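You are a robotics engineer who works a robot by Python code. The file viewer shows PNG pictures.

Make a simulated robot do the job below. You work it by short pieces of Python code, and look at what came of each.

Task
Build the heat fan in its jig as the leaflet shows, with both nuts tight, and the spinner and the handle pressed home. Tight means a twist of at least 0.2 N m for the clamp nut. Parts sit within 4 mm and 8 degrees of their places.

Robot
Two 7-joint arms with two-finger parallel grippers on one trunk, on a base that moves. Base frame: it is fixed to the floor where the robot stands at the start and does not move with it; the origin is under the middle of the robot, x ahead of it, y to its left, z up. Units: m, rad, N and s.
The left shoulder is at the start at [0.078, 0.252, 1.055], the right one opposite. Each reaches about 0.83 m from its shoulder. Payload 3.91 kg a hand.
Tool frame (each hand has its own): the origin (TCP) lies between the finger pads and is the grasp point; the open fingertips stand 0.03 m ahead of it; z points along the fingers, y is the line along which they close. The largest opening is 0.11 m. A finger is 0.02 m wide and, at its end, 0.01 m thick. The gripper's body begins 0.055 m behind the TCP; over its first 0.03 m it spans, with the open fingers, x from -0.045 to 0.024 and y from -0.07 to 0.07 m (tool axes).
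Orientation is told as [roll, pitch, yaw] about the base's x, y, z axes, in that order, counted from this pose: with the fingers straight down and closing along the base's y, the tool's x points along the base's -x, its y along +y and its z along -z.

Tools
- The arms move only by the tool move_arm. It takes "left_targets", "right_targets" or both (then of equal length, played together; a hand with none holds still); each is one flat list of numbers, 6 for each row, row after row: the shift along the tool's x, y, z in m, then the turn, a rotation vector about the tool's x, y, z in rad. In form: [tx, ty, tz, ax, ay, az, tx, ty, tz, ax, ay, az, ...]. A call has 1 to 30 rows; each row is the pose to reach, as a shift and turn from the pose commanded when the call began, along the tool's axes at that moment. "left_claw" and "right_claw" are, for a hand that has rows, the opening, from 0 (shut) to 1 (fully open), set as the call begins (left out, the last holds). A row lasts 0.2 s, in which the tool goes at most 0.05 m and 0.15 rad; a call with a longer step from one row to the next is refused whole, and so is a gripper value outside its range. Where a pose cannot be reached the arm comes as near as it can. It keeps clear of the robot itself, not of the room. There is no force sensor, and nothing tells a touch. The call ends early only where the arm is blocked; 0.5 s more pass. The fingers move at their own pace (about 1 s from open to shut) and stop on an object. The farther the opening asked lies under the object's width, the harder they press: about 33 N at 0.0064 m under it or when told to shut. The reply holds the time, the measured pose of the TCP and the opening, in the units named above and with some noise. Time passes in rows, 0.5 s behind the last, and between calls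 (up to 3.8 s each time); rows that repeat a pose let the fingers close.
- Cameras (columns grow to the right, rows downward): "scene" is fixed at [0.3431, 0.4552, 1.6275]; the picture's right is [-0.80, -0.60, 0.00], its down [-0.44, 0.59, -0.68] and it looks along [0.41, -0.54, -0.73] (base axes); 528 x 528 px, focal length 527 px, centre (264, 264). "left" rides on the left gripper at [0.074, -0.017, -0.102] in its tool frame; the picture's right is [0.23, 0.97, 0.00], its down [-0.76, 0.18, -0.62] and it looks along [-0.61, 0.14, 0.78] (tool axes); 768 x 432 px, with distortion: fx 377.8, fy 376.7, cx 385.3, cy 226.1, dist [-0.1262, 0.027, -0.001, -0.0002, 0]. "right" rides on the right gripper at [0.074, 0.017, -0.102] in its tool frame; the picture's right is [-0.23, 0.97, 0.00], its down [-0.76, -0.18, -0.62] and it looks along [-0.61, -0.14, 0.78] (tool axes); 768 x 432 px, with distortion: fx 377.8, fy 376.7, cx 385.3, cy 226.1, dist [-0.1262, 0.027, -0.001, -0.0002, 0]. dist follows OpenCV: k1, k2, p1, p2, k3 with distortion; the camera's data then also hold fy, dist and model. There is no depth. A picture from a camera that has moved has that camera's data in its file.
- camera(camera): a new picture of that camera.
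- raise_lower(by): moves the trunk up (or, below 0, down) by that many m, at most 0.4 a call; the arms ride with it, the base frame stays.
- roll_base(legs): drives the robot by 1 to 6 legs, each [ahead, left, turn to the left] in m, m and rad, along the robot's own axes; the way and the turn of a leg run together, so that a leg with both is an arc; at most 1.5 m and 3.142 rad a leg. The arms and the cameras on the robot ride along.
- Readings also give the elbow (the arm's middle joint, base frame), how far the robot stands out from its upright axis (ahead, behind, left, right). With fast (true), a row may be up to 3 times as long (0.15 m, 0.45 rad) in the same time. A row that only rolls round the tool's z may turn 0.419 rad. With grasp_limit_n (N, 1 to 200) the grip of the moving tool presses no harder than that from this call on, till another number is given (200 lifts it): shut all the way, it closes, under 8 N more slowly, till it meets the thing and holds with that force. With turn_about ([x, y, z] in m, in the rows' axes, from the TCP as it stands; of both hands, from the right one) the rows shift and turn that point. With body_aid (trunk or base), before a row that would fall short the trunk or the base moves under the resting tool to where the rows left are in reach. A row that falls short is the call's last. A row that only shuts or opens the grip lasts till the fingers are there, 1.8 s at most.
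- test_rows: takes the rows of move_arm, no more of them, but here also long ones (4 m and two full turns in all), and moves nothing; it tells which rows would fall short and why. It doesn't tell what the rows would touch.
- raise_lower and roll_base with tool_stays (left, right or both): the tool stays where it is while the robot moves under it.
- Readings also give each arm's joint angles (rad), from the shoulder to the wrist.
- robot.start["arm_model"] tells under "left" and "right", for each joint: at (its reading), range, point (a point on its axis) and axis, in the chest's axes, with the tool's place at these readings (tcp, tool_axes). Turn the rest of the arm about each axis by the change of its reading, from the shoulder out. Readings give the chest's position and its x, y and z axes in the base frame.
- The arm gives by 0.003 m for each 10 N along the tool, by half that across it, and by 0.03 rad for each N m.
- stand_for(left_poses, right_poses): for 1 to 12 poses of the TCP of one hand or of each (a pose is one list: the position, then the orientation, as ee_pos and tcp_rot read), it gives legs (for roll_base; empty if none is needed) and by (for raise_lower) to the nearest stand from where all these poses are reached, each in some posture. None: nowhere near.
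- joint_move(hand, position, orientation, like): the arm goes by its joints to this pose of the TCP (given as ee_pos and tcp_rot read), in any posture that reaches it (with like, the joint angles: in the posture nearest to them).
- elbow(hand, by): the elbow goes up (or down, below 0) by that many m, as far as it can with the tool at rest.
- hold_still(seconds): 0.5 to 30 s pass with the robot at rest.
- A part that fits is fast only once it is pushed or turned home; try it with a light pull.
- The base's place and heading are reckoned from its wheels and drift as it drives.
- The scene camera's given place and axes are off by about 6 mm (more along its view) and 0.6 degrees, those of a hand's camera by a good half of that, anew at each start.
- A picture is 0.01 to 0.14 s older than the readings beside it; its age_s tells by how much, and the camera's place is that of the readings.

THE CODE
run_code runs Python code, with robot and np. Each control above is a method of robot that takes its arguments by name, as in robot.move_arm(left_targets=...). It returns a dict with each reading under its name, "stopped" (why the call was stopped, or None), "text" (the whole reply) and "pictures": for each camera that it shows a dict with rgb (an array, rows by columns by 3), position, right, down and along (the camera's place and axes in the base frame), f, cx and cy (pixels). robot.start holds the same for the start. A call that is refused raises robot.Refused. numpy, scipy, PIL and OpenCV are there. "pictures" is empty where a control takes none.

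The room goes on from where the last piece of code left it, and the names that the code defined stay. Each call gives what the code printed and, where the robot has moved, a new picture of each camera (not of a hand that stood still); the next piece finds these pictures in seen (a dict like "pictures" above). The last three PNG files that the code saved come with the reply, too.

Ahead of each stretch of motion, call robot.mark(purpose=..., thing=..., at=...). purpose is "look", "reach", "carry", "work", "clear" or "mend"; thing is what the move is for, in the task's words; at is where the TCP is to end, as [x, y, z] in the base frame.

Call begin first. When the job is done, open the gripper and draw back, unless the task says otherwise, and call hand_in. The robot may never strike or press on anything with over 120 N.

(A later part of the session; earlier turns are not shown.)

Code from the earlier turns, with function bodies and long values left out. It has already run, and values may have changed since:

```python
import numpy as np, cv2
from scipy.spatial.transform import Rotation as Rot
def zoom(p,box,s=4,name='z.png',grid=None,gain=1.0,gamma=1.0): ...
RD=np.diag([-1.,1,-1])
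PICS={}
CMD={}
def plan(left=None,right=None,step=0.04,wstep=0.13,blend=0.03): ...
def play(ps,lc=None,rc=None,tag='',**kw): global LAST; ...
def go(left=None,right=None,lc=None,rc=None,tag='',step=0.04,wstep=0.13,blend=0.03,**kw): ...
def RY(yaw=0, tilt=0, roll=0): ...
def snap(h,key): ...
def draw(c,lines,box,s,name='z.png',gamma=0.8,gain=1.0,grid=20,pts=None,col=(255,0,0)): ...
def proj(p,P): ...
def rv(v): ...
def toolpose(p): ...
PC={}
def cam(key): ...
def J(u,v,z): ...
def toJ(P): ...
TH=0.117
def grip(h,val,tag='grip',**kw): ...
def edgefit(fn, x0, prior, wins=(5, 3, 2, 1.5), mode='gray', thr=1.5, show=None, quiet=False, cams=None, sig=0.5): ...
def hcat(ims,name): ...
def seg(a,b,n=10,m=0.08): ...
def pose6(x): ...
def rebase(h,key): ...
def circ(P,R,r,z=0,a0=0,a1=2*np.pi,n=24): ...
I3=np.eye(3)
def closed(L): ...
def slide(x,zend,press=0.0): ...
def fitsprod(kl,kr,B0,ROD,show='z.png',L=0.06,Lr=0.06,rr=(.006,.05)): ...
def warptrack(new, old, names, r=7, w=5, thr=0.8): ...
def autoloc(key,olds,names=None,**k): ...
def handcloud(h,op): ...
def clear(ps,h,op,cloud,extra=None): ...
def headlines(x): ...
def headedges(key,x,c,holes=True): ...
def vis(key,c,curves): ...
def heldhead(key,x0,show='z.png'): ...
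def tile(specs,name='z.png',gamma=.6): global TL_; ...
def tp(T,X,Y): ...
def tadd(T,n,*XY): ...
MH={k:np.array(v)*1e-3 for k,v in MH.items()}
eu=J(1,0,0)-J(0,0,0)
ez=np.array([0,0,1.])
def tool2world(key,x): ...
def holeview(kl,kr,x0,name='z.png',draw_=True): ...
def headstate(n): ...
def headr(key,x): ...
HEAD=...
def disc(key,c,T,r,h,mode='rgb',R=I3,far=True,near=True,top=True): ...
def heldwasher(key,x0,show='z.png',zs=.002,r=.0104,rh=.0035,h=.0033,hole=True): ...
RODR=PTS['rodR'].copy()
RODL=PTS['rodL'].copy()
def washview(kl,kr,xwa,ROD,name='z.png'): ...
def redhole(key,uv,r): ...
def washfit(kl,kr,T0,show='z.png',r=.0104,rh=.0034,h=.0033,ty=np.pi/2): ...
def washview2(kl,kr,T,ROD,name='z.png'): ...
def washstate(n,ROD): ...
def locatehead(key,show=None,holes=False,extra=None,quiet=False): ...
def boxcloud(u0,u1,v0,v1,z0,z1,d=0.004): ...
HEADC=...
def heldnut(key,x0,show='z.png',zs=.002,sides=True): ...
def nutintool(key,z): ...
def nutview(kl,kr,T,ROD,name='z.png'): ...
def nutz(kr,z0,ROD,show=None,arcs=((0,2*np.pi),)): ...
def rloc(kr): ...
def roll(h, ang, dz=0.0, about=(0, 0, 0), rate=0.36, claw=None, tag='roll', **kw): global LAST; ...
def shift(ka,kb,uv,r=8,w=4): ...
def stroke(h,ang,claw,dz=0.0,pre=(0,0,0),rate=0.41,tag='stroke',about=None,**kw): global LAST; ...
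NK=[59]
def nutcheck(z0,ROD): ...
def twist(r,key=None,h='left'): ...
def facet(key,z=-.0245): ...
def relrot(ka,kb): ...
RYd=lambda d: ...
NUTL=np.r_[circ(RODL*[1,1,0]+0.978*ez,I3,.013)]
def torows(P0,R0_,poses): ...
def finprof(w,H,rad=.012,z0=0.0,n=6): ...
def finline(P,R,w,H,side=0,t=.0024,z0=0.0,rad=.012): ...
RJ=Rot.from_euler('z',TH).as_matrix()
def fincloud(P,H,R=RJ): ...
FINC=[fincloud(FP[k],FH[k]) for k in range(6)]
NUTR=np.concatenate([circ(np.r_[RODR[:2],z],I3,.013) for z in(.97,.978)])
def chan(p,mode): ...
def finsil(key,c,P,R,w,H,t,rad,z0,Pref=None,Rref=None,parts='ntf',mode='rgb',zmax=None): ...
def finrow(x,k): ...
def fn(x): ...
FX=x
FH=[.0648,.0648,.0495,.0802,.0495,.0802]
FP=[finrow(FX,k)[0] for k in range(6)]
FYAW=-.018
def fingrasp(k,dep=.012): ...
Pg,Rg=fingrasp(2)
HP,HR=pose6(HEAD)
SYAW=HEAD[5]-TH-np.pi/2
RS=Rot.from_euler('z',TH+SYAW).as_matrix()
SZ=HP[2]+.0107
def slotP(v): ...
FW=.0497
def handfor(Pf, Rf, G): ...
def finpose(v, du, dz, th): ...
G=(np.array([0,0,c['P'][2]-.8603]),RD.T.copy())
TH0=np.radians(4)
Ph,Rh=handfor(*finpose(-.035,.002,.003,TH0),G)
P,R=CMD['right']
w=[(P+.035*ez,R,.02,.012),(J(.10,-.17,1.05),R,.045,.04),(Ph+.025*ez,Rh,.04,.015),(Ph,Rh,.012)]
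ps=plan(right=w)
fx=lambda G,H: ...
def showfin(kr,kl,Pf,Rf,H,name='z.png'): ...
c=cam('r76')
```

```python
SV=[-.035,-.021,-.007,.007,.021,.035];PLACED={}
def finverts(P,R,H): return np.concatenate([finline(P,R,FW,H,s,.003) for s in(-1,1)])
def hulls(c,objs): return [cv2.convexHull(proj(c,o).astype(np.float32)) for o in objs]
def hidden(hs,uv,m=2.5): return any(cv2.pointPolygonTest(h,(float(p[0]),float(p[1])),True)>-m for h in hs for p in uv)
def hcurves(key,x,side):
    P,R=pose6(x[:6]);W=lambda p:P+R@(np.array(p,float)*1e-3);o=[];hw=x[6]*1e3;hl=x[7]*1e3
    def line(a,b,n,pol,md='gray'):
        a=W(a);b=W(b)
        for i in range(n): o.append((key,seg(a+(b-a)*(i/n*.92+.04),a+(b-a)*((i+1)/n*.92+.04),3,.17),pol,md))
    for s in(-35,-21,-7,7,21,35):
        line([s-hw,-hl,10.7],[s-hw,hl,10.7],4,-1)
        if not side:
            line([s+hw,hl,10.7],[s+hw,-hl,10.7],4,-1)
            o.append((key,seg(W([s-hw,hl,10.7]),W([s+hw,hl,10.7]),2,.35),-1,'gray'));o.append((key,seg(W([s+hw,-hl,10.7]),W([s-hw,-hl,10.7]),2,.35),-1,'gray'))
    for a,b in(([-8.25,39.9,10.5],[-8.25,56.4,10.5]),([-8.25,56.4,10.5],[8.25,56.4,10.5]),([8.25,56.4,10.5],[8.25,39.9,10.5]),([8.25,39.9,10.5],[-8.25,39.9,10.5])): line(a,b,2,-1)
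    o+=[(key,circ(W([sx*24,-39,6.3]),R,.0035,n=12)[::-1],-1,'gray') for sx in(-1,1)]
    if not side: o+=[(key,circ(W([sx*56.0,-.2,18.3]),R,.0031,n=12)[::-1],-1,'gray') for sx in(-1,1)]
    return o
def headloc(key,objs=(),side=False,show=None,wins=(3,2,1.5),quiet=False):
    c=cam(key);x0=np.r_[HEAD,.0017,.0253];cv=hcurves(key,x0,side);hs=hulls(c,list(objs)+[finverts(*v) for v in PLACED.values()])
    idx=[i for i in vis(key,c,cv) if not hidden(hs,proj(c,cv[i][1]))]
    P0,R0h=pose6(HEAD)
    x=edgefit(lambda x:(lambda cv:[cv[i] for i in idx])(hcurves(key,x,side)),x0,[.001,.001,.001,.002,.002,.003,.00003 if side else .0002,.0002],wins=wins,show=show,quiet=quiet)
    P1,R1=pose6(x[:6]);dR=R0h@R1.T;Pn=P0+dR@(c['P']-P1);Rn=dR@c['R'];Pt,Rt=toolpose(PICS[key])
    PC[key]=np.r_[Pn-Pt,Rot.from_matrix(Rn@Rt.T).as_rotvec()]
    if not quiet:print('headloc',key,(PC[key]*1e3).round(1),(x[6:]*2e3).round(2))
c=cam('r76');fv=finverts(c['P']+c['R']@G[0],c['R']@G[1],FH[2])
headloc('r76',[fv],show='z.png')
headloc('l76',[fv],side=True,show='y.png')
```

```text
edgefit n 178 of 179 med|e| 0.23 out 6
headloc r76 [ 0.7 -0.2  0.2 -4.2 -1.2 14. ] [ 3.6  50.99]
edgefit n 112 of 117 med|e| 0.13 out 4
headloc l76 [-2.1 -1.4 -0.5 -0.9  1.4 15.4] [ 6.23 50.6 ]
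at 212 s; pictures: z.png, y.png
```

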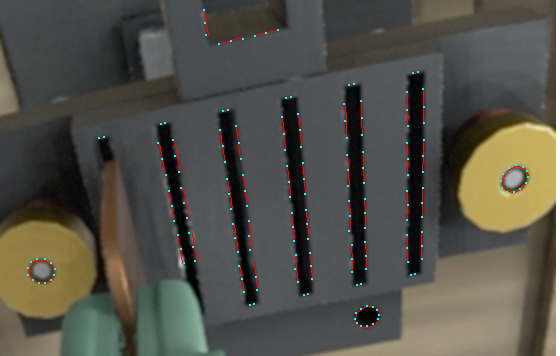

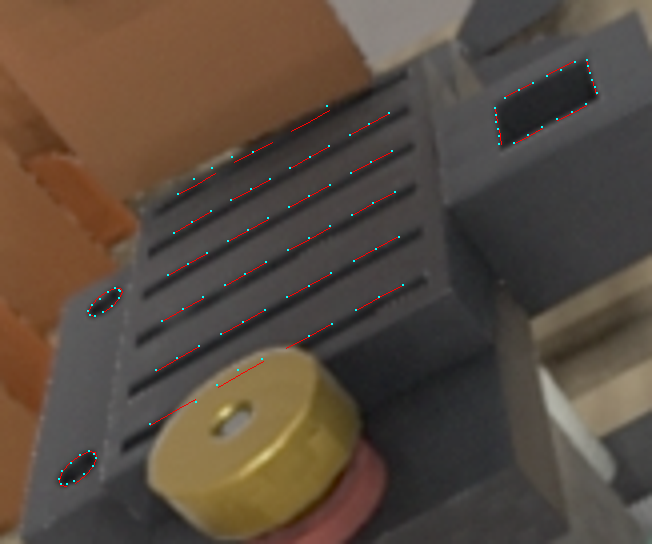

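```python
HEAD=np.array(HEAD);HEAD[5]-=.012
SH=np.array([1.8,25.45,10.4,8.25,48.15,6.3,39.0,24.0,3.5,18.3])  # slot hw, hl, socket z, socket half, socket y, handle z, y, x, r, nut z
def hcurves(key,x,side,sh=None):
    hw,hl,zs,hs,ys,zh,yh,xh,rh,zn=SH if sh is None else sh
    P,R=pose6(x[:6]);W=lambda p:P+R@(np.array(p,float)*1e-3);o=[]
    def line(a,b,n,pol,md='gray'):
        a=W(a);b=W(b)
        for i in range(n): o.append((key,seg(a+(b-a)*(i/n*.92+.04),a+(b-a)*((i+1)/n*.92+.04),3,.17),pol,md))
    for s in(-35,-21,-7,7,21,35):
        line([s-hw,-hl,10.7],[s-hw,hl,10.7],3,-1);line([s+hw,hl,10.7],[s+hw,-hl,10.7],3,-1)
        o.append((key,seg(W([s-hw,hl,10.7]),W([s+hw,hl,10.7]),2,.35),-1,'gray'));o.append((key,seg(W([s+hw,-hl,10.7]),W([s-hw,-hl,10.7]),2,.35),-1,'gray'))
    for a,b in(([-hs,ys-hs,zs],[-hs,ys+hs,zs]),([-hs,ys+hs,zs],[hs,ys+hs,zs]),([hs,ys+hs,zs],[hs,ys-hs,zs]),([hs,ys-hs,zs],[-hs,ys-hs,zs])): line(a,b,2,-1)
    o+=[(key,circ(W([sx*xh,-yh,zh]),R,rh*1e-3,n=12)[::-1],-1,'gray') for sx in(-1,1)]
    return o
def nutverts(): return [np.concatenate([circ(np.r_[r_[:2],z],I3,.0135) for z in(.966,.9785)]) for r_ in(RODL,RODR)]
def hidx(key,objs=()):
    c=cam(key);cv=hcurves(key,HEAD,0);hs=hulls(c,list(objs)+nutverts()+[finverts(*v) for v in PLACED.values()])
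    return [i for i in vis(key,c,cv) if not hidden(hs,proj(c,cv[i][1]),1.5)]
def setpc(key,x):
    c=cam(key);P0,R0h=pose6(HEAD);P1,R1=pose6(x[:6]);dR=R0h@R1.T;Pn=P0+dR@(c['P']-P1);Rn=dR@c['R'];Pt,Rt=toolpose(PICS[key])
    PC[key]=np.r_[Pn-Pt,Rot.from_matrix(Rn@Rt.T).as_rotvec()]
def headloc(key,objs=(),show=None,wins=(3,2,1.5),quiet=False):
    idx=hidx(key,objs)
    x=edgefit(lambda x:(lambda cv:[cv[i] for i in idx])(hcurves(key,x,0)),HEAD,[.001,.001,.001,.002,.002,.003],wins=wins,show=show,quiet=quiet)
    setpc(key,x)
    if not quiet:print('headloc',key,(PC[key]*1e3).round(1))
KS=['r76','l73','r64','l70','l67']
for k in('r76','l76','l66'): PC.pop(k,None)
for k in KS: headloc(k,[fv] if k=='r76' else [])
IDX={k:hidx(k,[fv] if k=='r76' else []) for k in KS}
def fn(x):
    o=[]
    for j,k in enumerate(KS):
        cv=hcurves(k,x[10+6*j:16+6*j],0,x[:10]);o+=[cv[i] for i in IDX[k]]
    return o
x=edgefit(fn,np.r_[SH,np.tile(HEAD,len(KS))],np.r_[[.3]*10,np.tile([.001,.001,.001,.002,.002,.003],len(KS))],wins=(2,1.5),show='z.png')
print(x[:10]);SH=x[:10]
for j,k in enumerate(KS): setpc(k,x[10+6*j:16+6*j]);print(k,(PC[k]*1e3).round(1))
```

```text
edgefit n 125 of 125 med|e| 0.23 out 3
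headloc r76 [ 0.3 -0.4 -0.2 -1.1 -1.5  0.7]
edgefit n 156 of 156 med|e| 0.19 out 6
headloc l73 [-0.2 -0.3 -1.4 -4.9  0.2  0.3]
edgefit n 156 of 156 med|e| 0.16 out 0
headloc r64 [ 0.8 -0.7 -0.7 -0.4  1.3  2.2]
edgefit n 114 of 114 med|e| 0.34 out 7
headloc l70 [  1.2  -0.2  -1.3   1.8 -11.5   4. ]
edgefit n 78 of 84 med|e| 0.46 out 4
headloc l67 [ 0.   0.1  0.2  0.3 -0.8 -0. ]
edgefit n 628 of 635 med|e| 0.16 out 15
[ 1.8946 25.4871  9.8409  8.3116 47.9657  5.7452 39.0486 23.9703  3.4928 18.3   ]
r76 [ 0.4 -0.4 -0.2 -2.3 -1.4  1.1]
l73 [-0.2 -0.4 -1.6 -5.6  0.2  0.3]
r64 [ 1.  -0.5 -0.9 -0.3  2.4  2.9]
l70 [  1.3  -0.3  -1.5   1.9 -10.2   4.4]
l67 [ 0.1  0.1  0.2  0.6 -0.9  2.1]
at 212 s; pictures: none, as the robot has not moved
```

```python
HP,HR=pose6(HEAD);SYAW=HEAD[5]-TH-np.pi/2;RS=Rot.from_euler('z',TH+SYAW).as_matrix();SZ=HP[2]+.0107
def slotP(v): return HP+HR@[v,0,.0107]
FW=.0499
def finmeas(kr,kl,G,H,v,show='z.png',low=0.0,prior=(.0015,.0003,.001,.004,.015,.004),quiet=True):
    c=cam(kr);fv=finverts(c['P']+c['R']@G[0],c['R']@G[1],H)
    headloc(kr,[fv],quiet=quiet)
    if kl: headloc(kl,[fv],quiet=quiet)
    cr=cam(kr);P0,R0=cr['P']+cr['R']@G[0],cr['R']@G[1];cl=cam(kl) if kl else None
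    hs=hulls(cl,[finverts(*p) for vv,p in PLACED.items() if vv>v]+nutverts()[:1]) if kl else []
    def pose(x): return P0+R0@x[:3],R0@rv(x[3:6])
    def curves(x):
        P,R=pose(x);W=lambda a:P+R@np.array(a);o=[];w=FW/2;t=.0015;z0=low+.002
        o.append((kr,seg(W([-w,-t,z0]),W([-w,-t,H-.014]),10),0,'rgb'))
        if low==0:
            o.append((kr,seg(W([-w,-t,0]),W([-w,t,0]),3,.25),0,'rgb'))
            o.append((kr,seg(W([-w,t,0]),W([-w+.02,t,0]),8),0,'rgb'))
        if kl:
            zz=np.linspace(z0,min(H-.014,.045),4)
            for a,b in zip(zz[:-1],zz[1:]): o.append((kl,seg(W([-w,-t,a]),W([-w,-t,b]),4,.12),0,'rgb'))
            if low==0:
                xx=np.linspace(-w+.002,w-.002,5)
                for a,b in zip(xx[:-1],xx[1:]): o.append((kl,seg(W([a,t,0]),W([b,t,0]),4,.12),0,'rgb'))
        return o
    idx=[i for i,cv in enumerate(curves(np.zeros(6))) if cv[0]==kr or not hidden(hs,proj(cl,cv[1]),1.5)]
    x=edgefit(lambda x:(lambda cv:[cv[i] for i in idx])(curves(x)),np.zeros(6),prior,wins=(4,2.5,1.5),show=show,quiet=quiet)
    P,R=pose(x);Gn=(cr['R'].T@(P-cr['P']),cr['R'].T@R)
    rel=lambda p:RS.T@(p-slotP(v))*1e3
    print('fin in hand',(x*1e3).round(1),'near corner',(rel(P+R@[-FW/2,0,0])+[25.5,0,0]).round(2),'far',(rel(P+R@[FW/2,0,0])-[25.5,0,0]).round(2),'rot',Rot.from_matrix(RS.T@R).as_rotvec().round(3))
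    return P,R,Gn
Pf,Rf,G1=finmeas('r76','l76',G,FH[2],-.035,quiet=False)
showfin('r76','l76',Pf,Rf,FH[2],'y.png')
```

```text
edgefit n 125 of 125 med|e| 0.21 out 4
headloc r76 [ 0.4 -0.3 -0.1 -3.3 -1.3  1.2]
edgefit n 156 of 156 med|e| 0.15 out 2
headloc l76 [ 0.1 -0.3 -1.9 -5.1  1.   1.4]
edgefit n 46 of 49 med|e| 0.2 out 3
fin in hand [ 2.  -0.3 -1.7 -1.6  4.2  0.1] near corner [4.65 0.93 2.06] far [3.46 1.27 5.1 ] rot [-0.003 -0.061  0.007]
at 212 s; pictures: z.png, y.png
```

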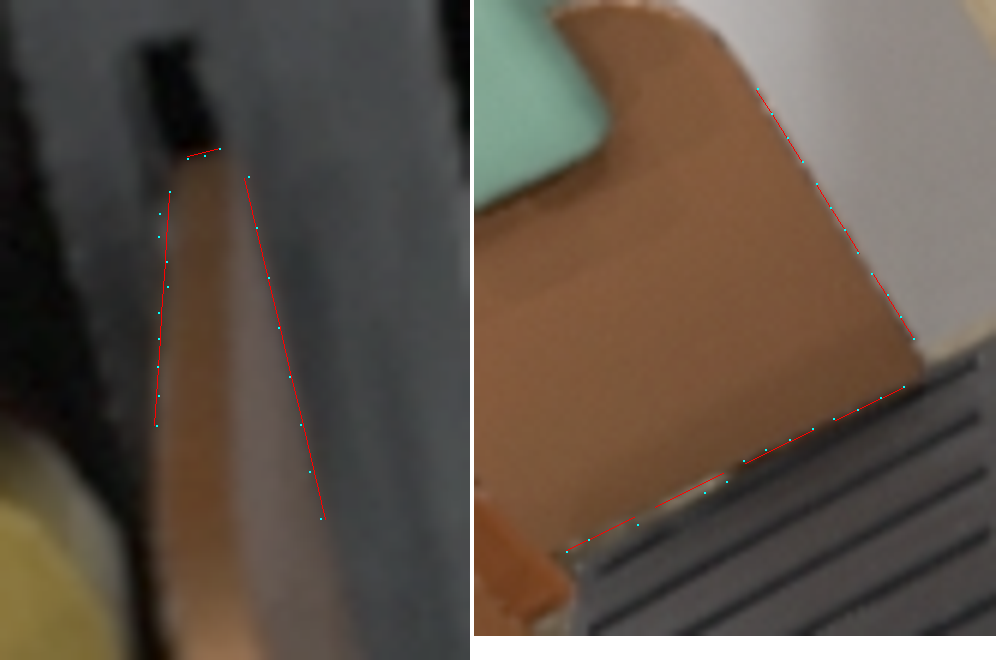

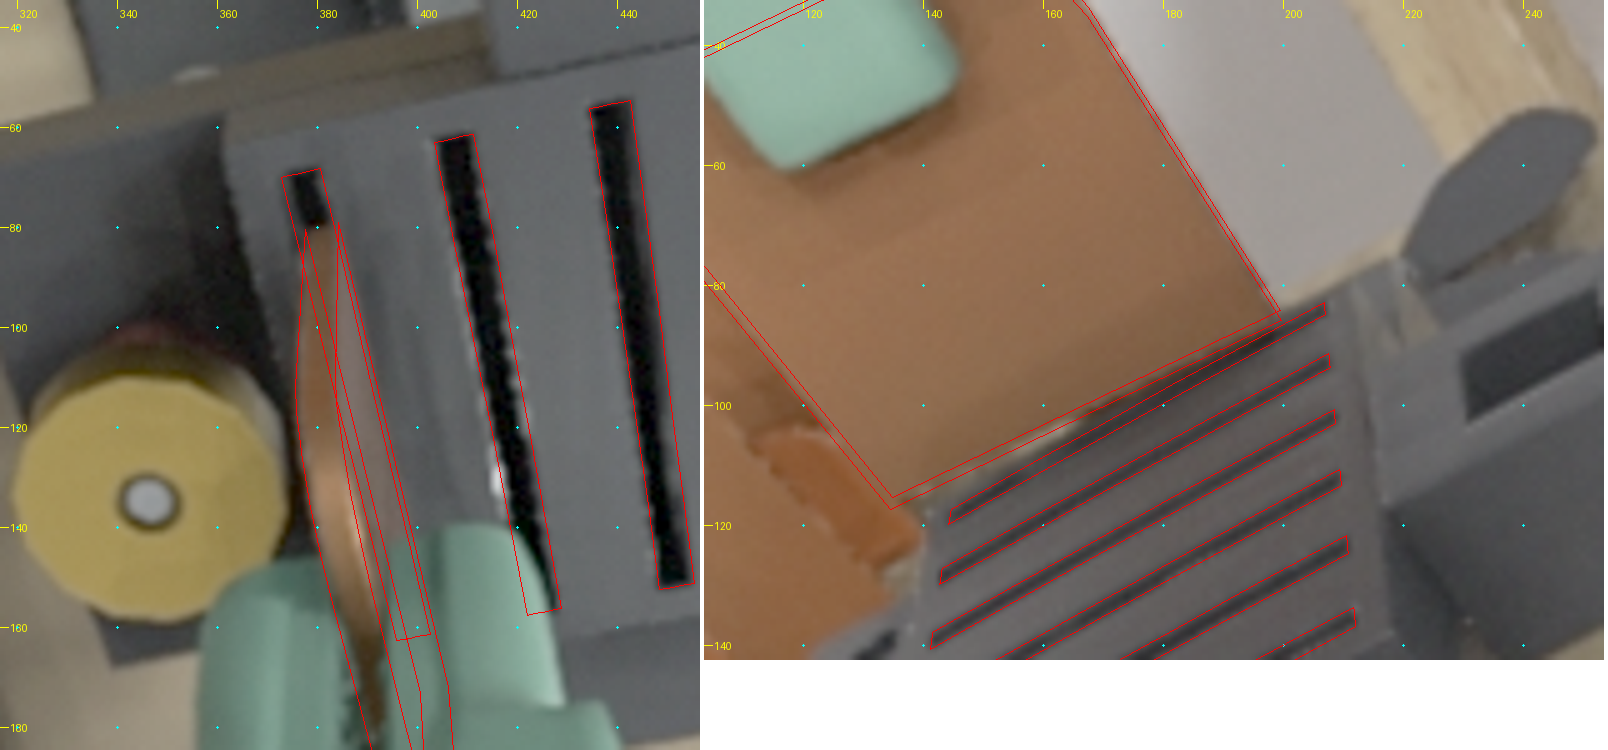

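```python
def finpose(v,du,dz,th,dv=0.0):
    R=HRj@rv([0,-th,0]);C=slotP(v)+HRj@[-.0255+du,dv,dz];return C+R@[FW/2,0,0],R
HRj=HR@rv([0,0,-np.pi/2])
def relto(Pf,Rf,Pt,Rt,h='right'):
    # command that takes the held part from (Pf,Rf) to (Pt,Rt)
    dR=Rt@Rf.T;P,R=CMD[h];return Pt+dR@(P-Pf),dR@R
a=relto(Pf,Rf,*finpose(-.035,.0025,.0012,TH0));b=relto(Pf,Rf,*finpose(-.035,.002,-.002,TH0))
go(right=[(*a,.004,0),(*b,.003)],tag='dip')
snap('right','r77');snap('left','l77')
Pf,Rf,G2=finmeas('r77','l77',G1,FH[2],-.035,low=.003,prior=(.0005,.0002,.0005,.003,.01,.003))
showfin('r77','l77',Pf,Rf,FH[2],'y.png')
```

```text
right cmd [ 0.6906 -0.1217  1.0386] [-0.001 -0.079  0.117] | meas-cmd mm [0.2 0.8 2.1] fk-cmd [-0.3  1.4  0.4] rot [ 0.001  0.002 -0.   ] open 0.0023 q [ 2.56  0.34 -1.53  1.73 -1.23  1.67 -1.72]
t 212.8 stopped None chest [0.2914, -0.1319, 1.0624]
fin in hand [ 0.   0.   0.   0.9 -4.7 -0.1] near corner [ 2.44 -0.78 -1.95] far [ 1.19 -0.45  1.9 ] rot [-0.002 -0.077  0.007]
at 213 s; pictures: scene, right, z.png, y.png
```

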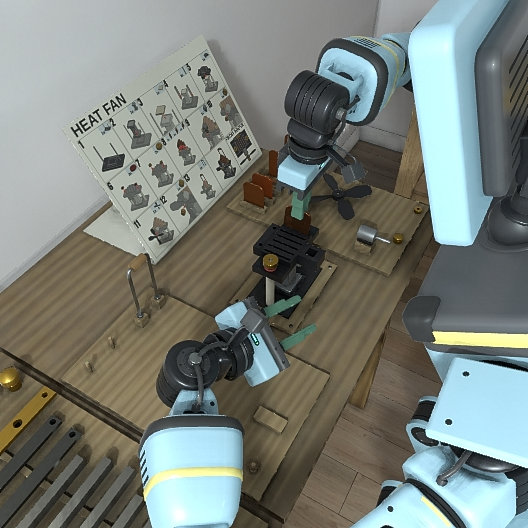

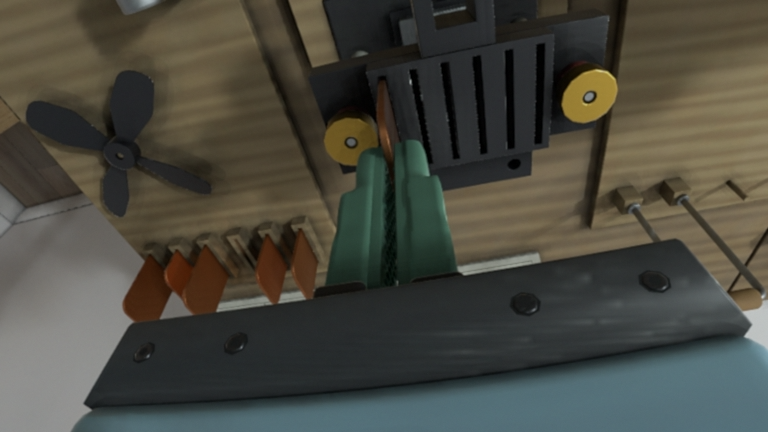

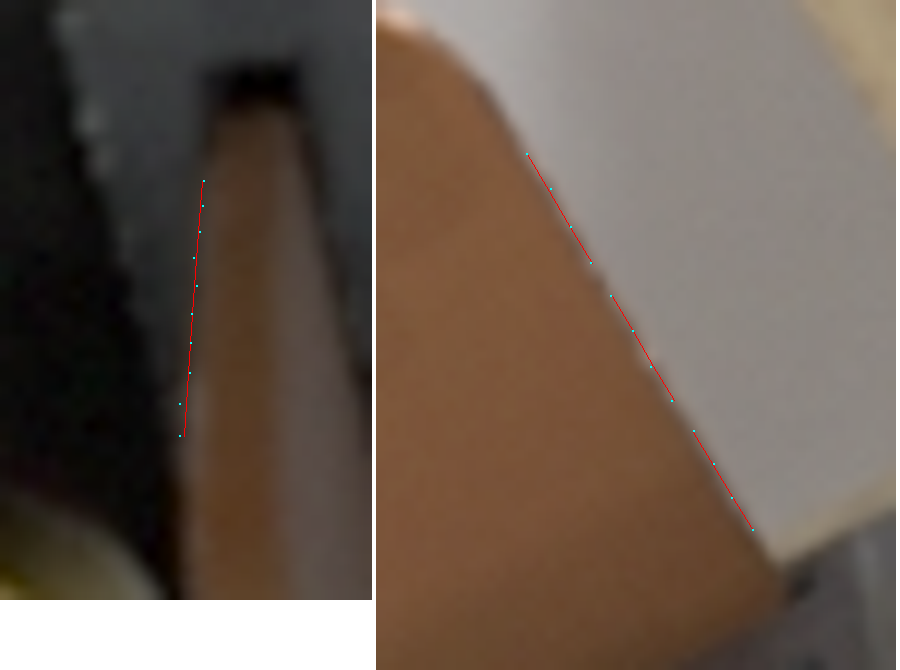

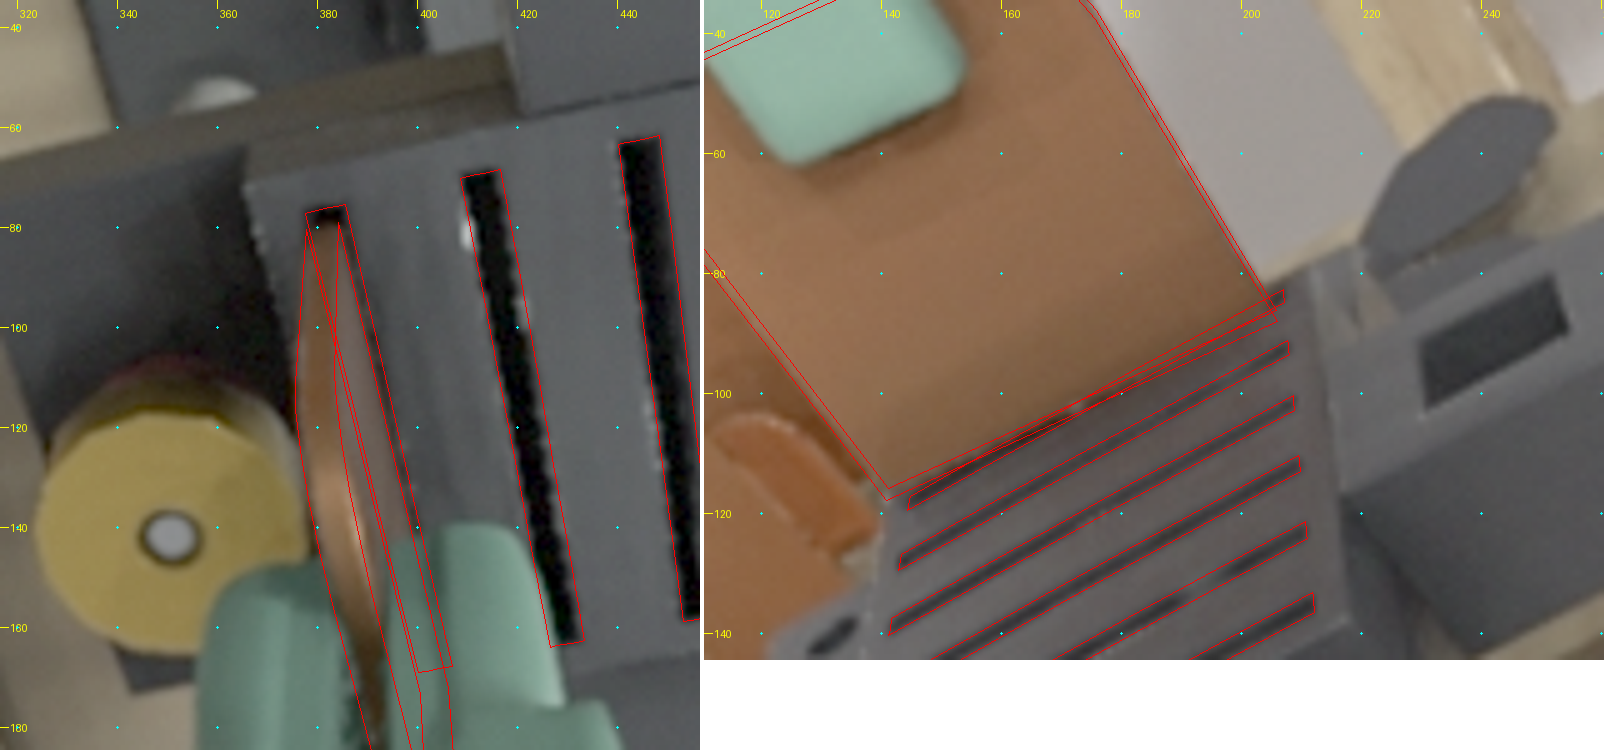

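```python
def seatpath(Pf,Rf,v,dv=0.0,depth=.010):
    return [(*relto(Pf,Rf,*finpose(v,.0002,-.0023,TH0,dv)),.003,0),(*relto(Pf,Rf,*finpose(v,.0003,-.0042,0,dv)),.003,0),(*relto(Pf,Rf,*finpose(v,.0005,-depth,0,dv)),.004)]
go(right=seatpath(Pf,Rf,-.035,-.0005),tag='seat',wstep=.04)
snap('right','r78');snap('left','l78')
Pf,Rf,G3=finmeas('r78','l78',G2,FH[2],-.035,low=.011,prior=(.0005,.0002,.0005,.003,.01,.003))
showfin('r78','l78',Pf+.01*ez*0,Rf,FH[2],'y.png')
```

```text
right cmd [ 0.6939 -0.1211  1.029 ] [-0.003 -0.002  0.11 ] | meas-cmd mm [0.3 0.8 1.1] fk-cmd [-0.5  0.9  0.7] rot [ 0.002  0.002 -0.002] open 0.0023 q [ 2.52  0.32 -1.53  1.68 -1.19  1.69 -1.74]
t 214.1 stopped None chest [0.2913, -0.132, 1.0624]
fin in hand [ 0.2  0.   0.   1.1 -4.6 -0.2] near corner [  0.41  -0.49 -10.08] far [-0.69 -0.56 -9.88] rot [-0.001 -0.004 -0.001]
at 214 s; pictures: scene, right, z.png, y.png
```

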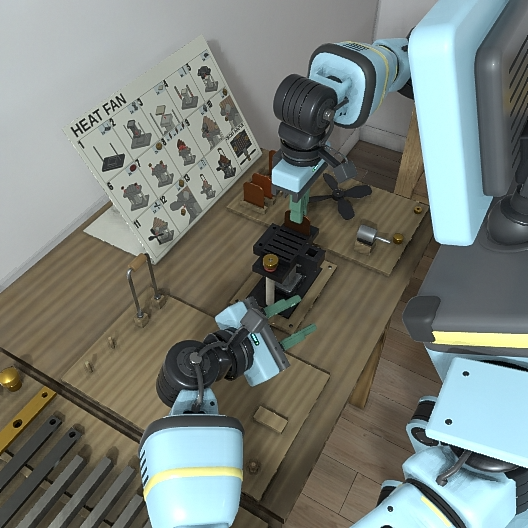

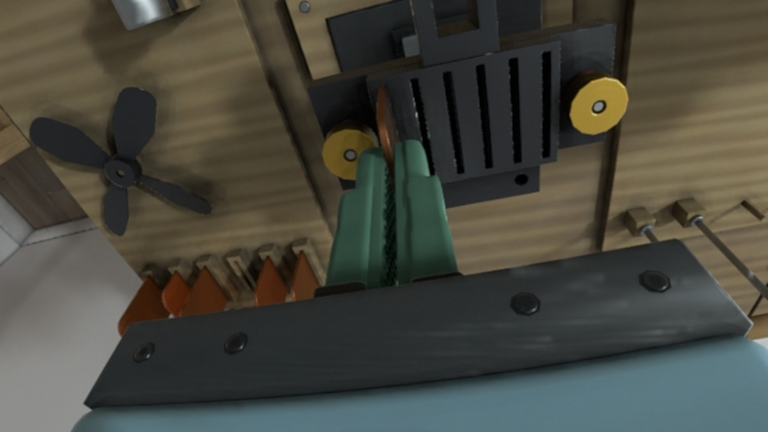

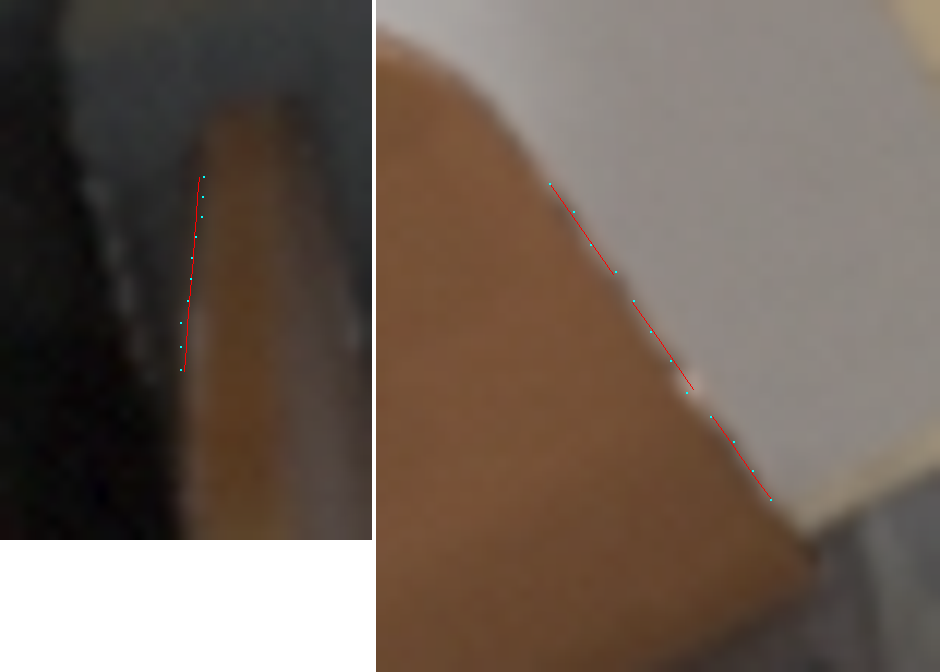

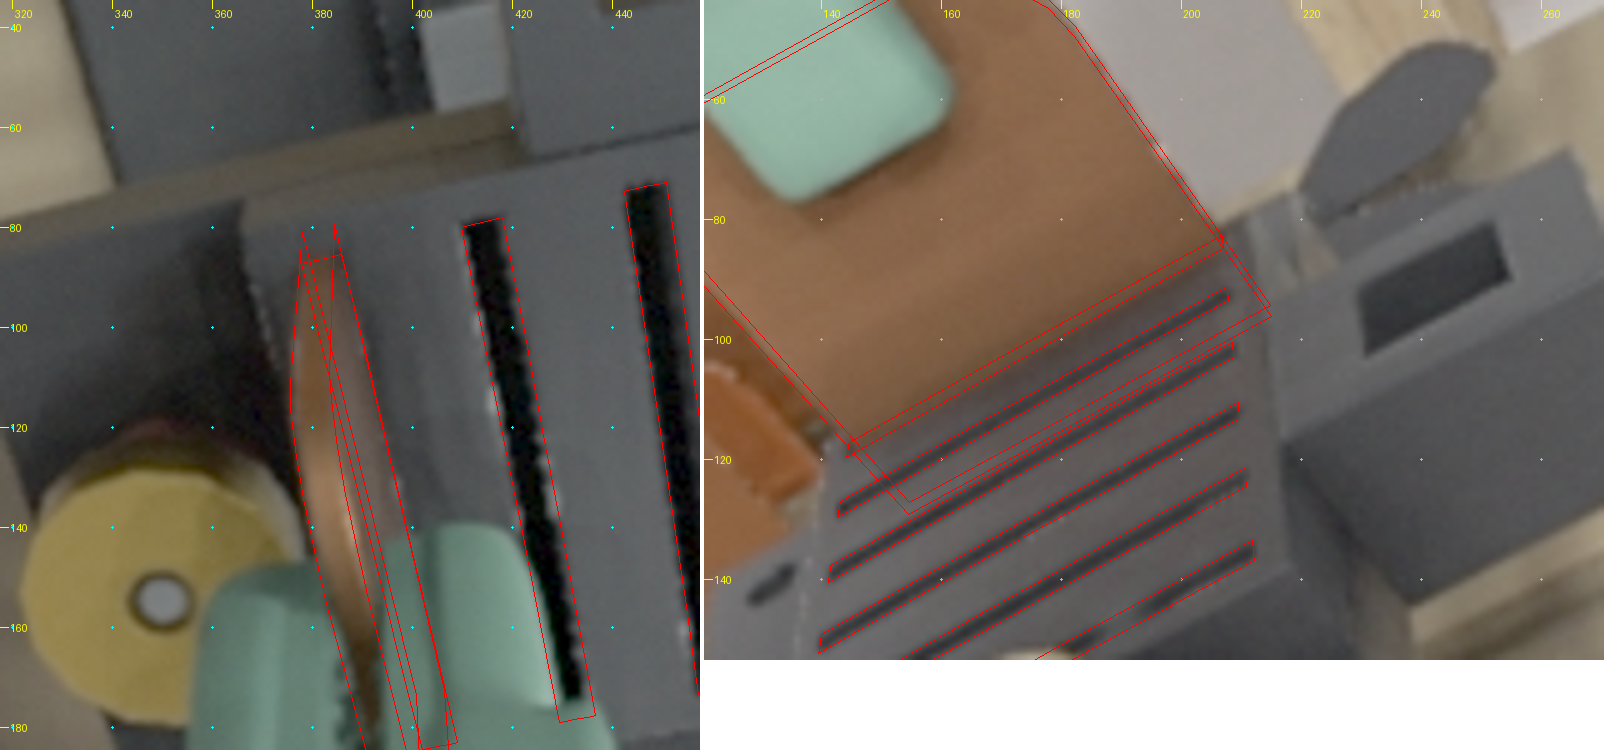

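```python
def fintop(kl,Pf,Rf,H,parts='nN',show=None):
    cl=cam(kl)
    x=edgefit(lambda x:finsil(kl,cl,Pf+Rf@[x[0],0,x[1]],Rf@rv([0,x[2],0]),FW,H,.003,.012,.013,Pf,Rf,parts),[0,0,0],[.0005,.002,.005],wins=(4,2.5,1.5),show=show,quiet=True)
    z=(Pf+Rf@[x[0],0,x[1]+H])[2]-SZ;print('top above block %.2f'%(z*1e3),(x*1e3).round(1));return z
fintop('l78',Pf,Rf,.05)
P,R=CMD['right'];go(right=[(P-.003*ez,R,.003)],tag='push')
snap('right','r79');snap('left','l79');headloc('l79',[finverts(Pf,Rf,.05)],quiet=True);headloc('r79',[finverts(Pf,Rf,.05)],quiet=True)
fintop('l79',Pf,Rf,.05,show='z.png');print((cam('r79')['P']-cam('r78')['P'])*1e3)
```

```text
top above block 40.11 [-0.  -0.1  0.4]
right cmd [ 0.6939 -0.1211  1.026 ] [-0.003 -0.002  0.11 ] | meas-cmd mm [ 0.5 -0.4  2.7] fk-cmd [-0.1  0.5  3. ] rot [ 0.007 -0.001 -0.001] open 0.0023 q [ 2.52  0.33 -1.53  1.69 -1.2   1.68 -1.74]
t 214.6 stopped None chest [0.2912, -0.1318, 1.0624]
top above block 38.93 [-0.1 -1.2 -1.1]
[-0.0865 -0.748  -1.1788]
at 215 s; pictures: scene, z.png
```

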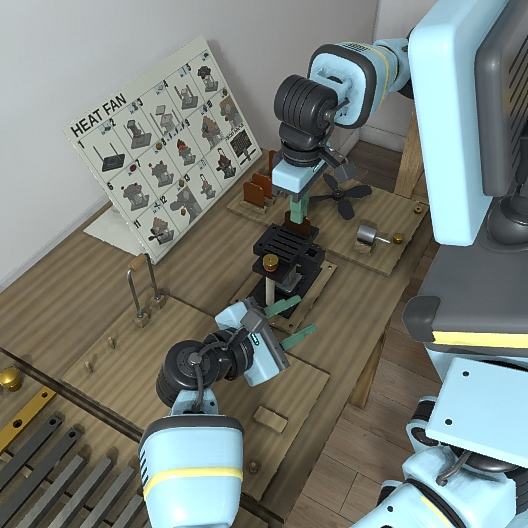

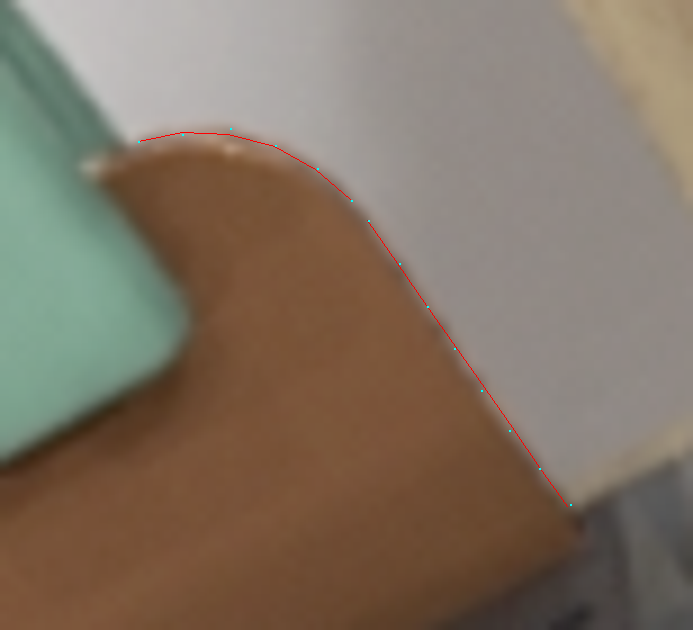

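```python
FH=[.065,.065,.05,.08,.05,.08];LEFTF={0,1,3,4,5}
def seated(v,H): return slotP(v)+HRj@[0,0,-.011],HRj,H
PLACED[-.035]=seated(-.035,.05)
def obst(): return np.concatenate([fincloud(FP[k],FH[k]) for k in LEFTF]+[HEADC,NUTR,NUTL]+[fincloud(p[0],p[2],p[1]) for p in PLACED.values()])
def fingrasp(k,dep=.012): return FP[k]+RJ@[.001,-.0003,0]+[0,0,FH[k]+.0297-dep-.001],RY(FYAW)
def pickfin(k,name,dep=.012,op0=.14,up=.03):
    P,R=CMD['right'];Pg,Rg=fingrasp(k,dep);LEFTF.discard(k)
    top=max(p[0][2]+p[2] for p in PLACED.values());z1=max(P[2]+up,top+.045)
    mid=J(.10,(toJ(P)[1]+toJ(Pg)[1])/2-.02,max(z1,1.04))
    w=[(np.r_[P[:2],z1],R,.025,.012),(mid,Rg,.045,.04),(np.r_[Pg[:2],max(Pg[2]+.035,.985)],Rg,.04,.012),(Pg,Rg,.018)]
    ps=plan(right=w);print(clear(ps,'right',.016,obst()))
    robot.mark(purpose='clear',thing='fin',at=np.r_[P[:2],z1].tolist());grip('right',op0)
    robot.mark(purpose='reach',thing=name,at=Pg.tolist())
    play(ps,rc=.14,tag='to fin')
    n=NK[0];NK[0]+=1;snap('right','r%d'%n);c=cam('r%d'%n)
    # where the fin stands between the open fingers
    P0=FP[k]+RJ@[.001,0,-.001];R0=RJ@rv([0,0,FYAW]);H=FH[k]
    def fn(x):
        o=[]
        for s in(-1,1):
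            L=finline(P0+R0@[x[0],x[1],0],R0@rv([0,0,x[2]]),FW,H,s,.003,z0=.013)
            o.append(('r%d'%n,seg(L[0],L[1],8),0,'rgb'))
        return o
    draw(c,[finline(P0,R0,FW,H,s,.003,z0=.0105) for s in(-1,1)],(320,40,470,240),4,'z.png')
    return c
NK[0]=80;rebase('right','r78') if False else None
c=pickfin(0,'medium fin')
```

```text
[6, 16, 30, 69, 95, 67, 37, 19, 15, 14]
right cmd [ 0.6939 -0.1211  1.026 ] [-0.003 -0.002  0.11 ] | meas-cmd mm [-0.4  0.8  0.5] fk-cmd [-1.1  0.7  1. ] rot [ 0.007 -0.001 -0.001] open 0.0153 q [ 2.52  0.33 -1.53  1.69 -1.2   1.68 -1.74]
t 215.1 stopped None chest [0.2912, -0.1321, 1.0624]
right cmd [ 0.8716 -0.2215  0.942 ] [0.    0.    0.099] | meas-cmd mm [-1.1  0.4  1.2] fk-cmd [0.2 0.6 2.1] rot [ 0.004  0.005 -0.008] open 0.0153 q [ 2.33  0.41 -1.64  1.2  -1.41  1.63 -2.32]
t 217.5 stopped None chest [0.2929, -0.1322, 1.0649]
at 217 s; pictures: scene, right, z.png
```

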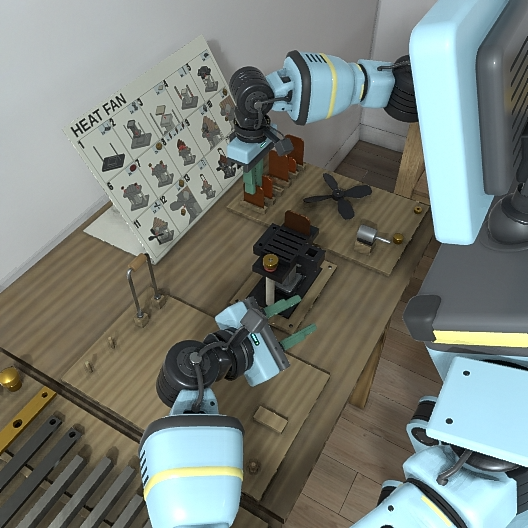

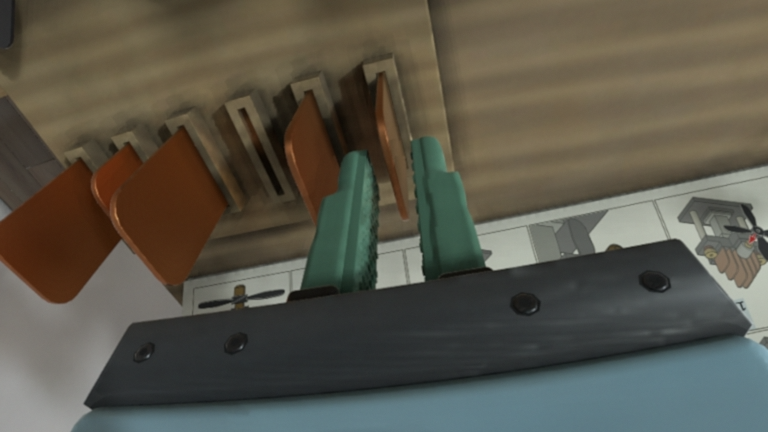

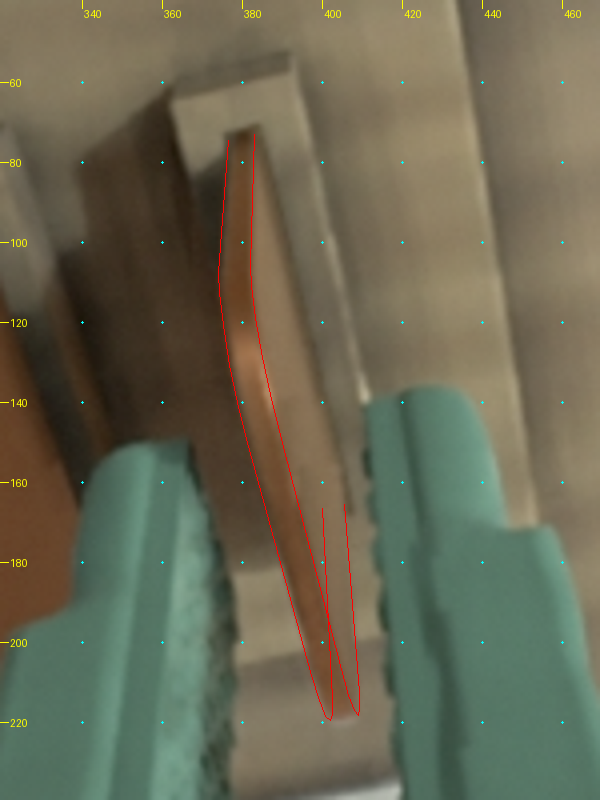

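```python
for k in('r76','r77','r78'): 
    c=cam(k);Pc,Rc_=PICS[k]['cmd'];print(k,((c['P']-Pc)*1e3).round(1),(Rot.from_matrix(c['R']@Rc_.T).as_rotvec()*1e3).round(1))
FF=[np.array([-.0002,.0013,.0008]),np.array([-.001,.002,-.001])]
def carryfin(k,v,name,zover=None):
    grip('right',0.0,grasp_limit_n=10)
    n=NK[0];NK[0]+=1;snap('right','r%d'%n);c=cam('r%d'%n);H=FH[k]
    pf=FP[k]+RJ@[.0012,0,-.001];g=c['R'].T@(pf-c['P']);g[1]=0
    G=(g,RD.T.copy());print('G',g*1e3)
    Ph,Rh=handfor(*finpose(v,.003,.003,TH0,-.0003),G);Rh=rv(-FF[1])@Rh;Ph=Ph-FF[0]
    P,R=CMD['right']
    near=[p[0][2]+p[2] for vv,p in PLACED.items() if abs(vv-v)<.02]
    allt=[p[0][2]+p[2] for vv,p in PLACED.items()]
    zo=max(near+[.98])+.012+g[2];zc=max(allt)+.012+g[2]
    w=[(P+.04*ez,R,.025,.012),(J(.105,(toJ(P)[1]+v)/2-.02,zc-.02),R,.045,.04),(np.r_[(Ph+.01*eu)[:2],max(zc,zo)],Rh,.04,.012),(Ph+.008*ez,Rh,.025,.004),(Ph,Rh,.01)]
    if zover is not None: w=zover(P,R,Ph,Rh,g)
    ps=plan(right=w);cl=clear(ps,'right',.003,obst(),fx(G,H));print(cl)
    if min(cl[:-3])<8: print('tight');return G,ps
    robot.mark(purpose='carry',thing=name,at=handfor(*finpose(v,.0005,-.011,0),G)[0].tolist())
    play(ps,tag='carry fin');return G,ps
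def look(G,H,v,low=0.0,prior=(.0015,.0003,.001,.004,.015,.004)):
    n=NK[0];NK[0]+=1;kr,kl='r%d'%n,'l%d'%n;snap('right',kr);snap('left',kl)
    Pf,Rf,Gn=finmeas(kr,kl,G,H,v,low=low,prior=prior);showfin(kr,kl,Pf,Rf,H,'y.png');return Pf,Rf,Gn
G,ps=carryfin(0,-.021,'medium fin')
Pf,Rf,G1=look(G,.065,-.021)
```

```text
r76 [0.2 1.6 0.5] [-2.   4.4 -5.4]
r77 [0.5 0.9 0.8] [-0.5  1.9  1.1]
r78 [0.3 0.7 0.7] [1.5 2.8 0.1]
right cmd [ 0.8716 -0.2215  0.942 ] [0.    0.    0.099] | meas-cmd mm [-1.1  0.4  1.3] fk-cmd [0.2 0.6 2.2] rot [ 0.004  0.003 -0.008] open 0.0024 q [ 2.33  0.41 -1.64  1.2  -1.41  1.63 -2.32]
t 218.3 stopped None chest [0.2929, -0.1322, 1.0649]
G [-0.82    0.     84.3758]
[21, 33, 49, 78, 66, 46, 16, 10, 10, 7, 2]
right cmd [ 0.6909 -0.1078  1.0586] [-0.003 -0.072  0.112] | meas-cmd mm [ 0.2 -1.   0.7] fk-cmd [ 0.1 -1.1  0.5] rot [ 0.001  0.005 -0.005] open 0.0025 q [ 2.57  0.29 -1.51  1.66 -1.21  1.7  -1.72]
t 220.9 stopped None chest [0.2918, -0.1333, 1.0658]
fin in hand [-0.1 -0.3 -0.   0.7  3.7  1.5] near corner [ 2.4  -1.9   2.44] far [ 1.2  -1.92  5.64] rot [-0.002 -0.064 -0.   ]
at 221 s; pictures: scene, right, z.png, y.png
```

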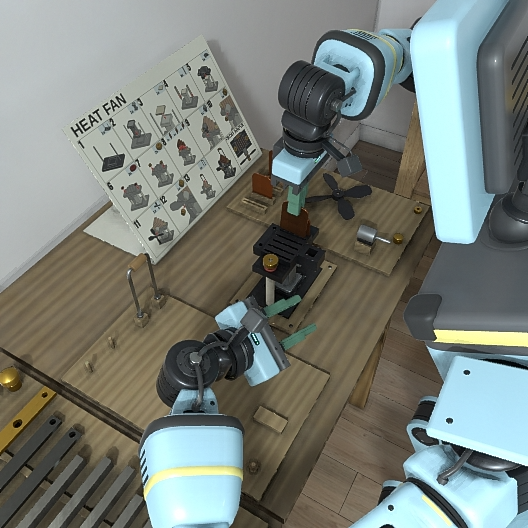

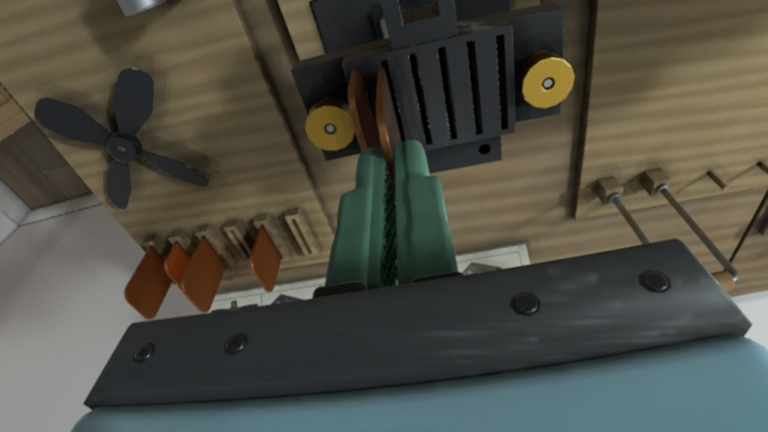

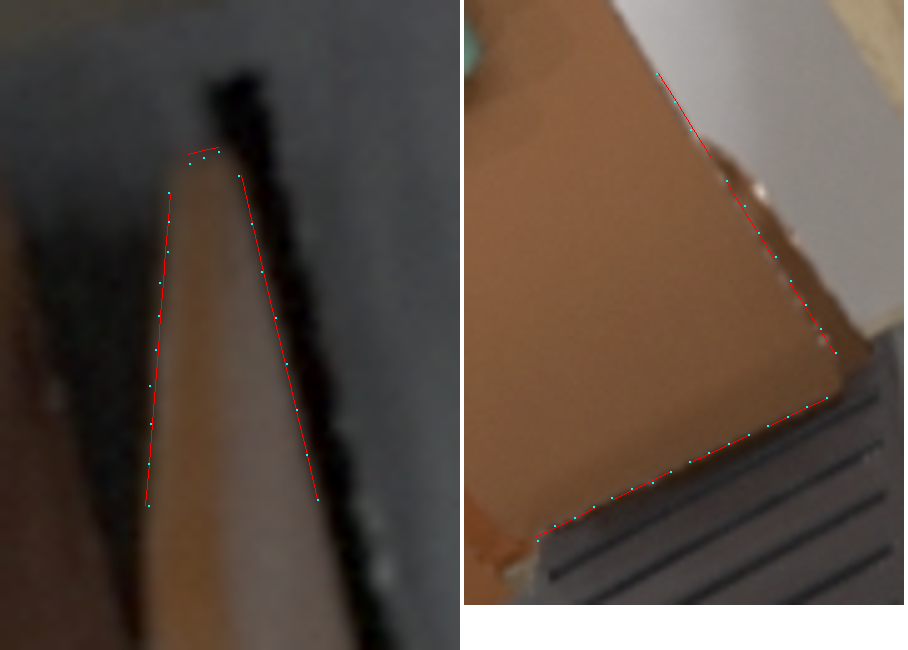

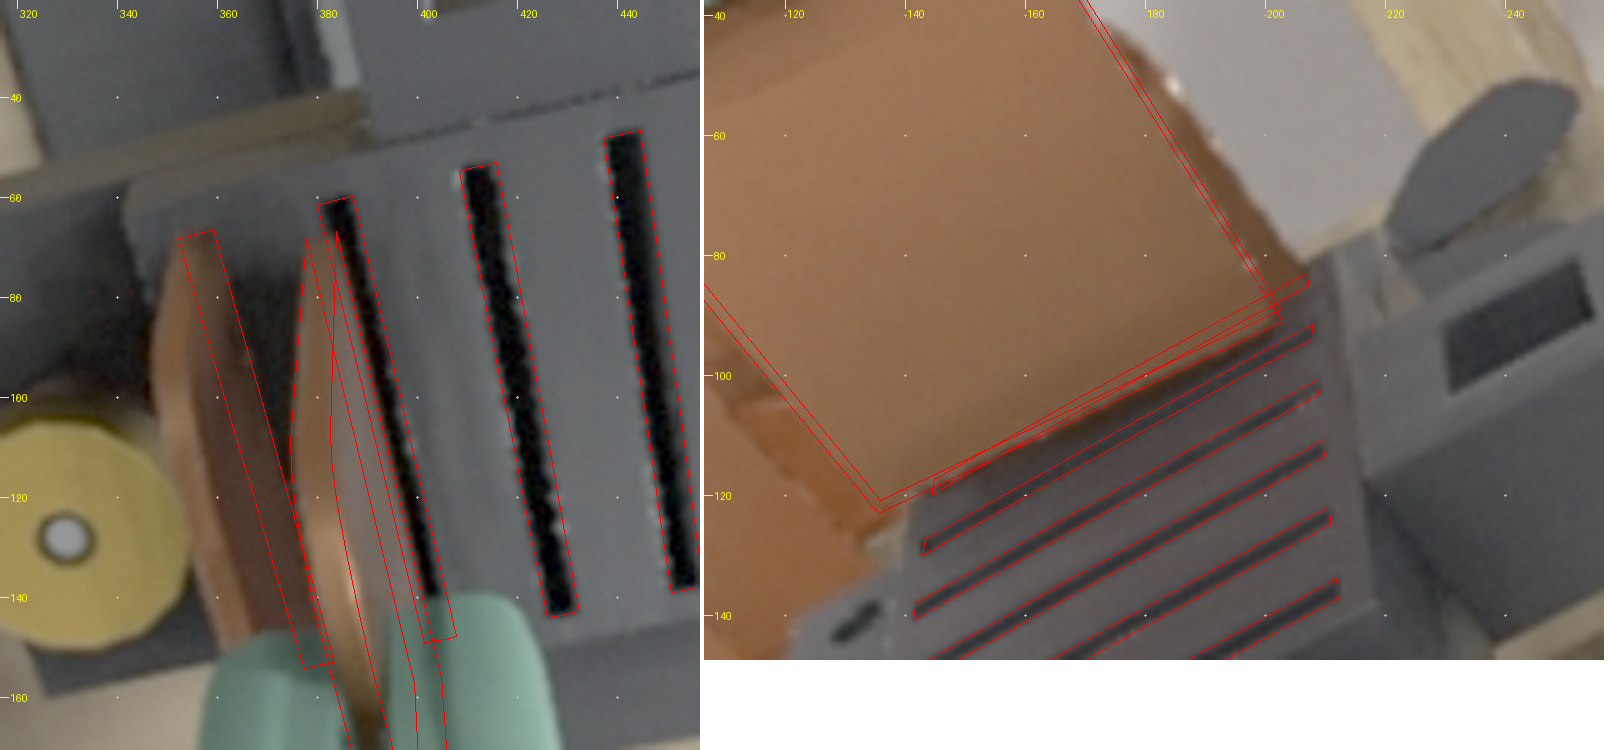

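```python
def dip(Pf,Rf,G,H,v,dv=-.00025):
    a=relto(Pf,Rf,*finpose(v,.0025,.0013,TH0,dv));b=relto(Pf,Rf,*finpose(v,.002,-.002,TH0,dv))
    go(right=[(*a,.004,0),(*b,.003)],tag='dip')
    return look(G,H,v,low=.003,prior=(.0005,.0002,.0005,.003,.01,.003))
Pf,Rf,G2=dip(Pf,Rf,G1,.065,-.021)
```

```text
right cmd [ 0.6898 -0.106   1.0542] [-0.006 -0.078  0.113] | meas-cmd mm [0.2 0.3 0.6] fk-cmd [ 0.1 -0.5  0.3] rot [ 0.001  0.003 -0.008] open 0.0025 q [ 2.57  0.28 -1.51  1.67 -1.22  1.69 -1.71]
t 221.8 stopped None chest [0.2918, -0.1334, 1.0658]
fin in hand [-0.2 -0.   0.  -0.1  3.2  0. ] near corner [ 2.26 -0.28 -1.47] far [ 1.05 -0.22  1.9 ] rot [-0.003 -0.068  0.001]
at 222 s; pictures: scene, right, z.png, y.png
```

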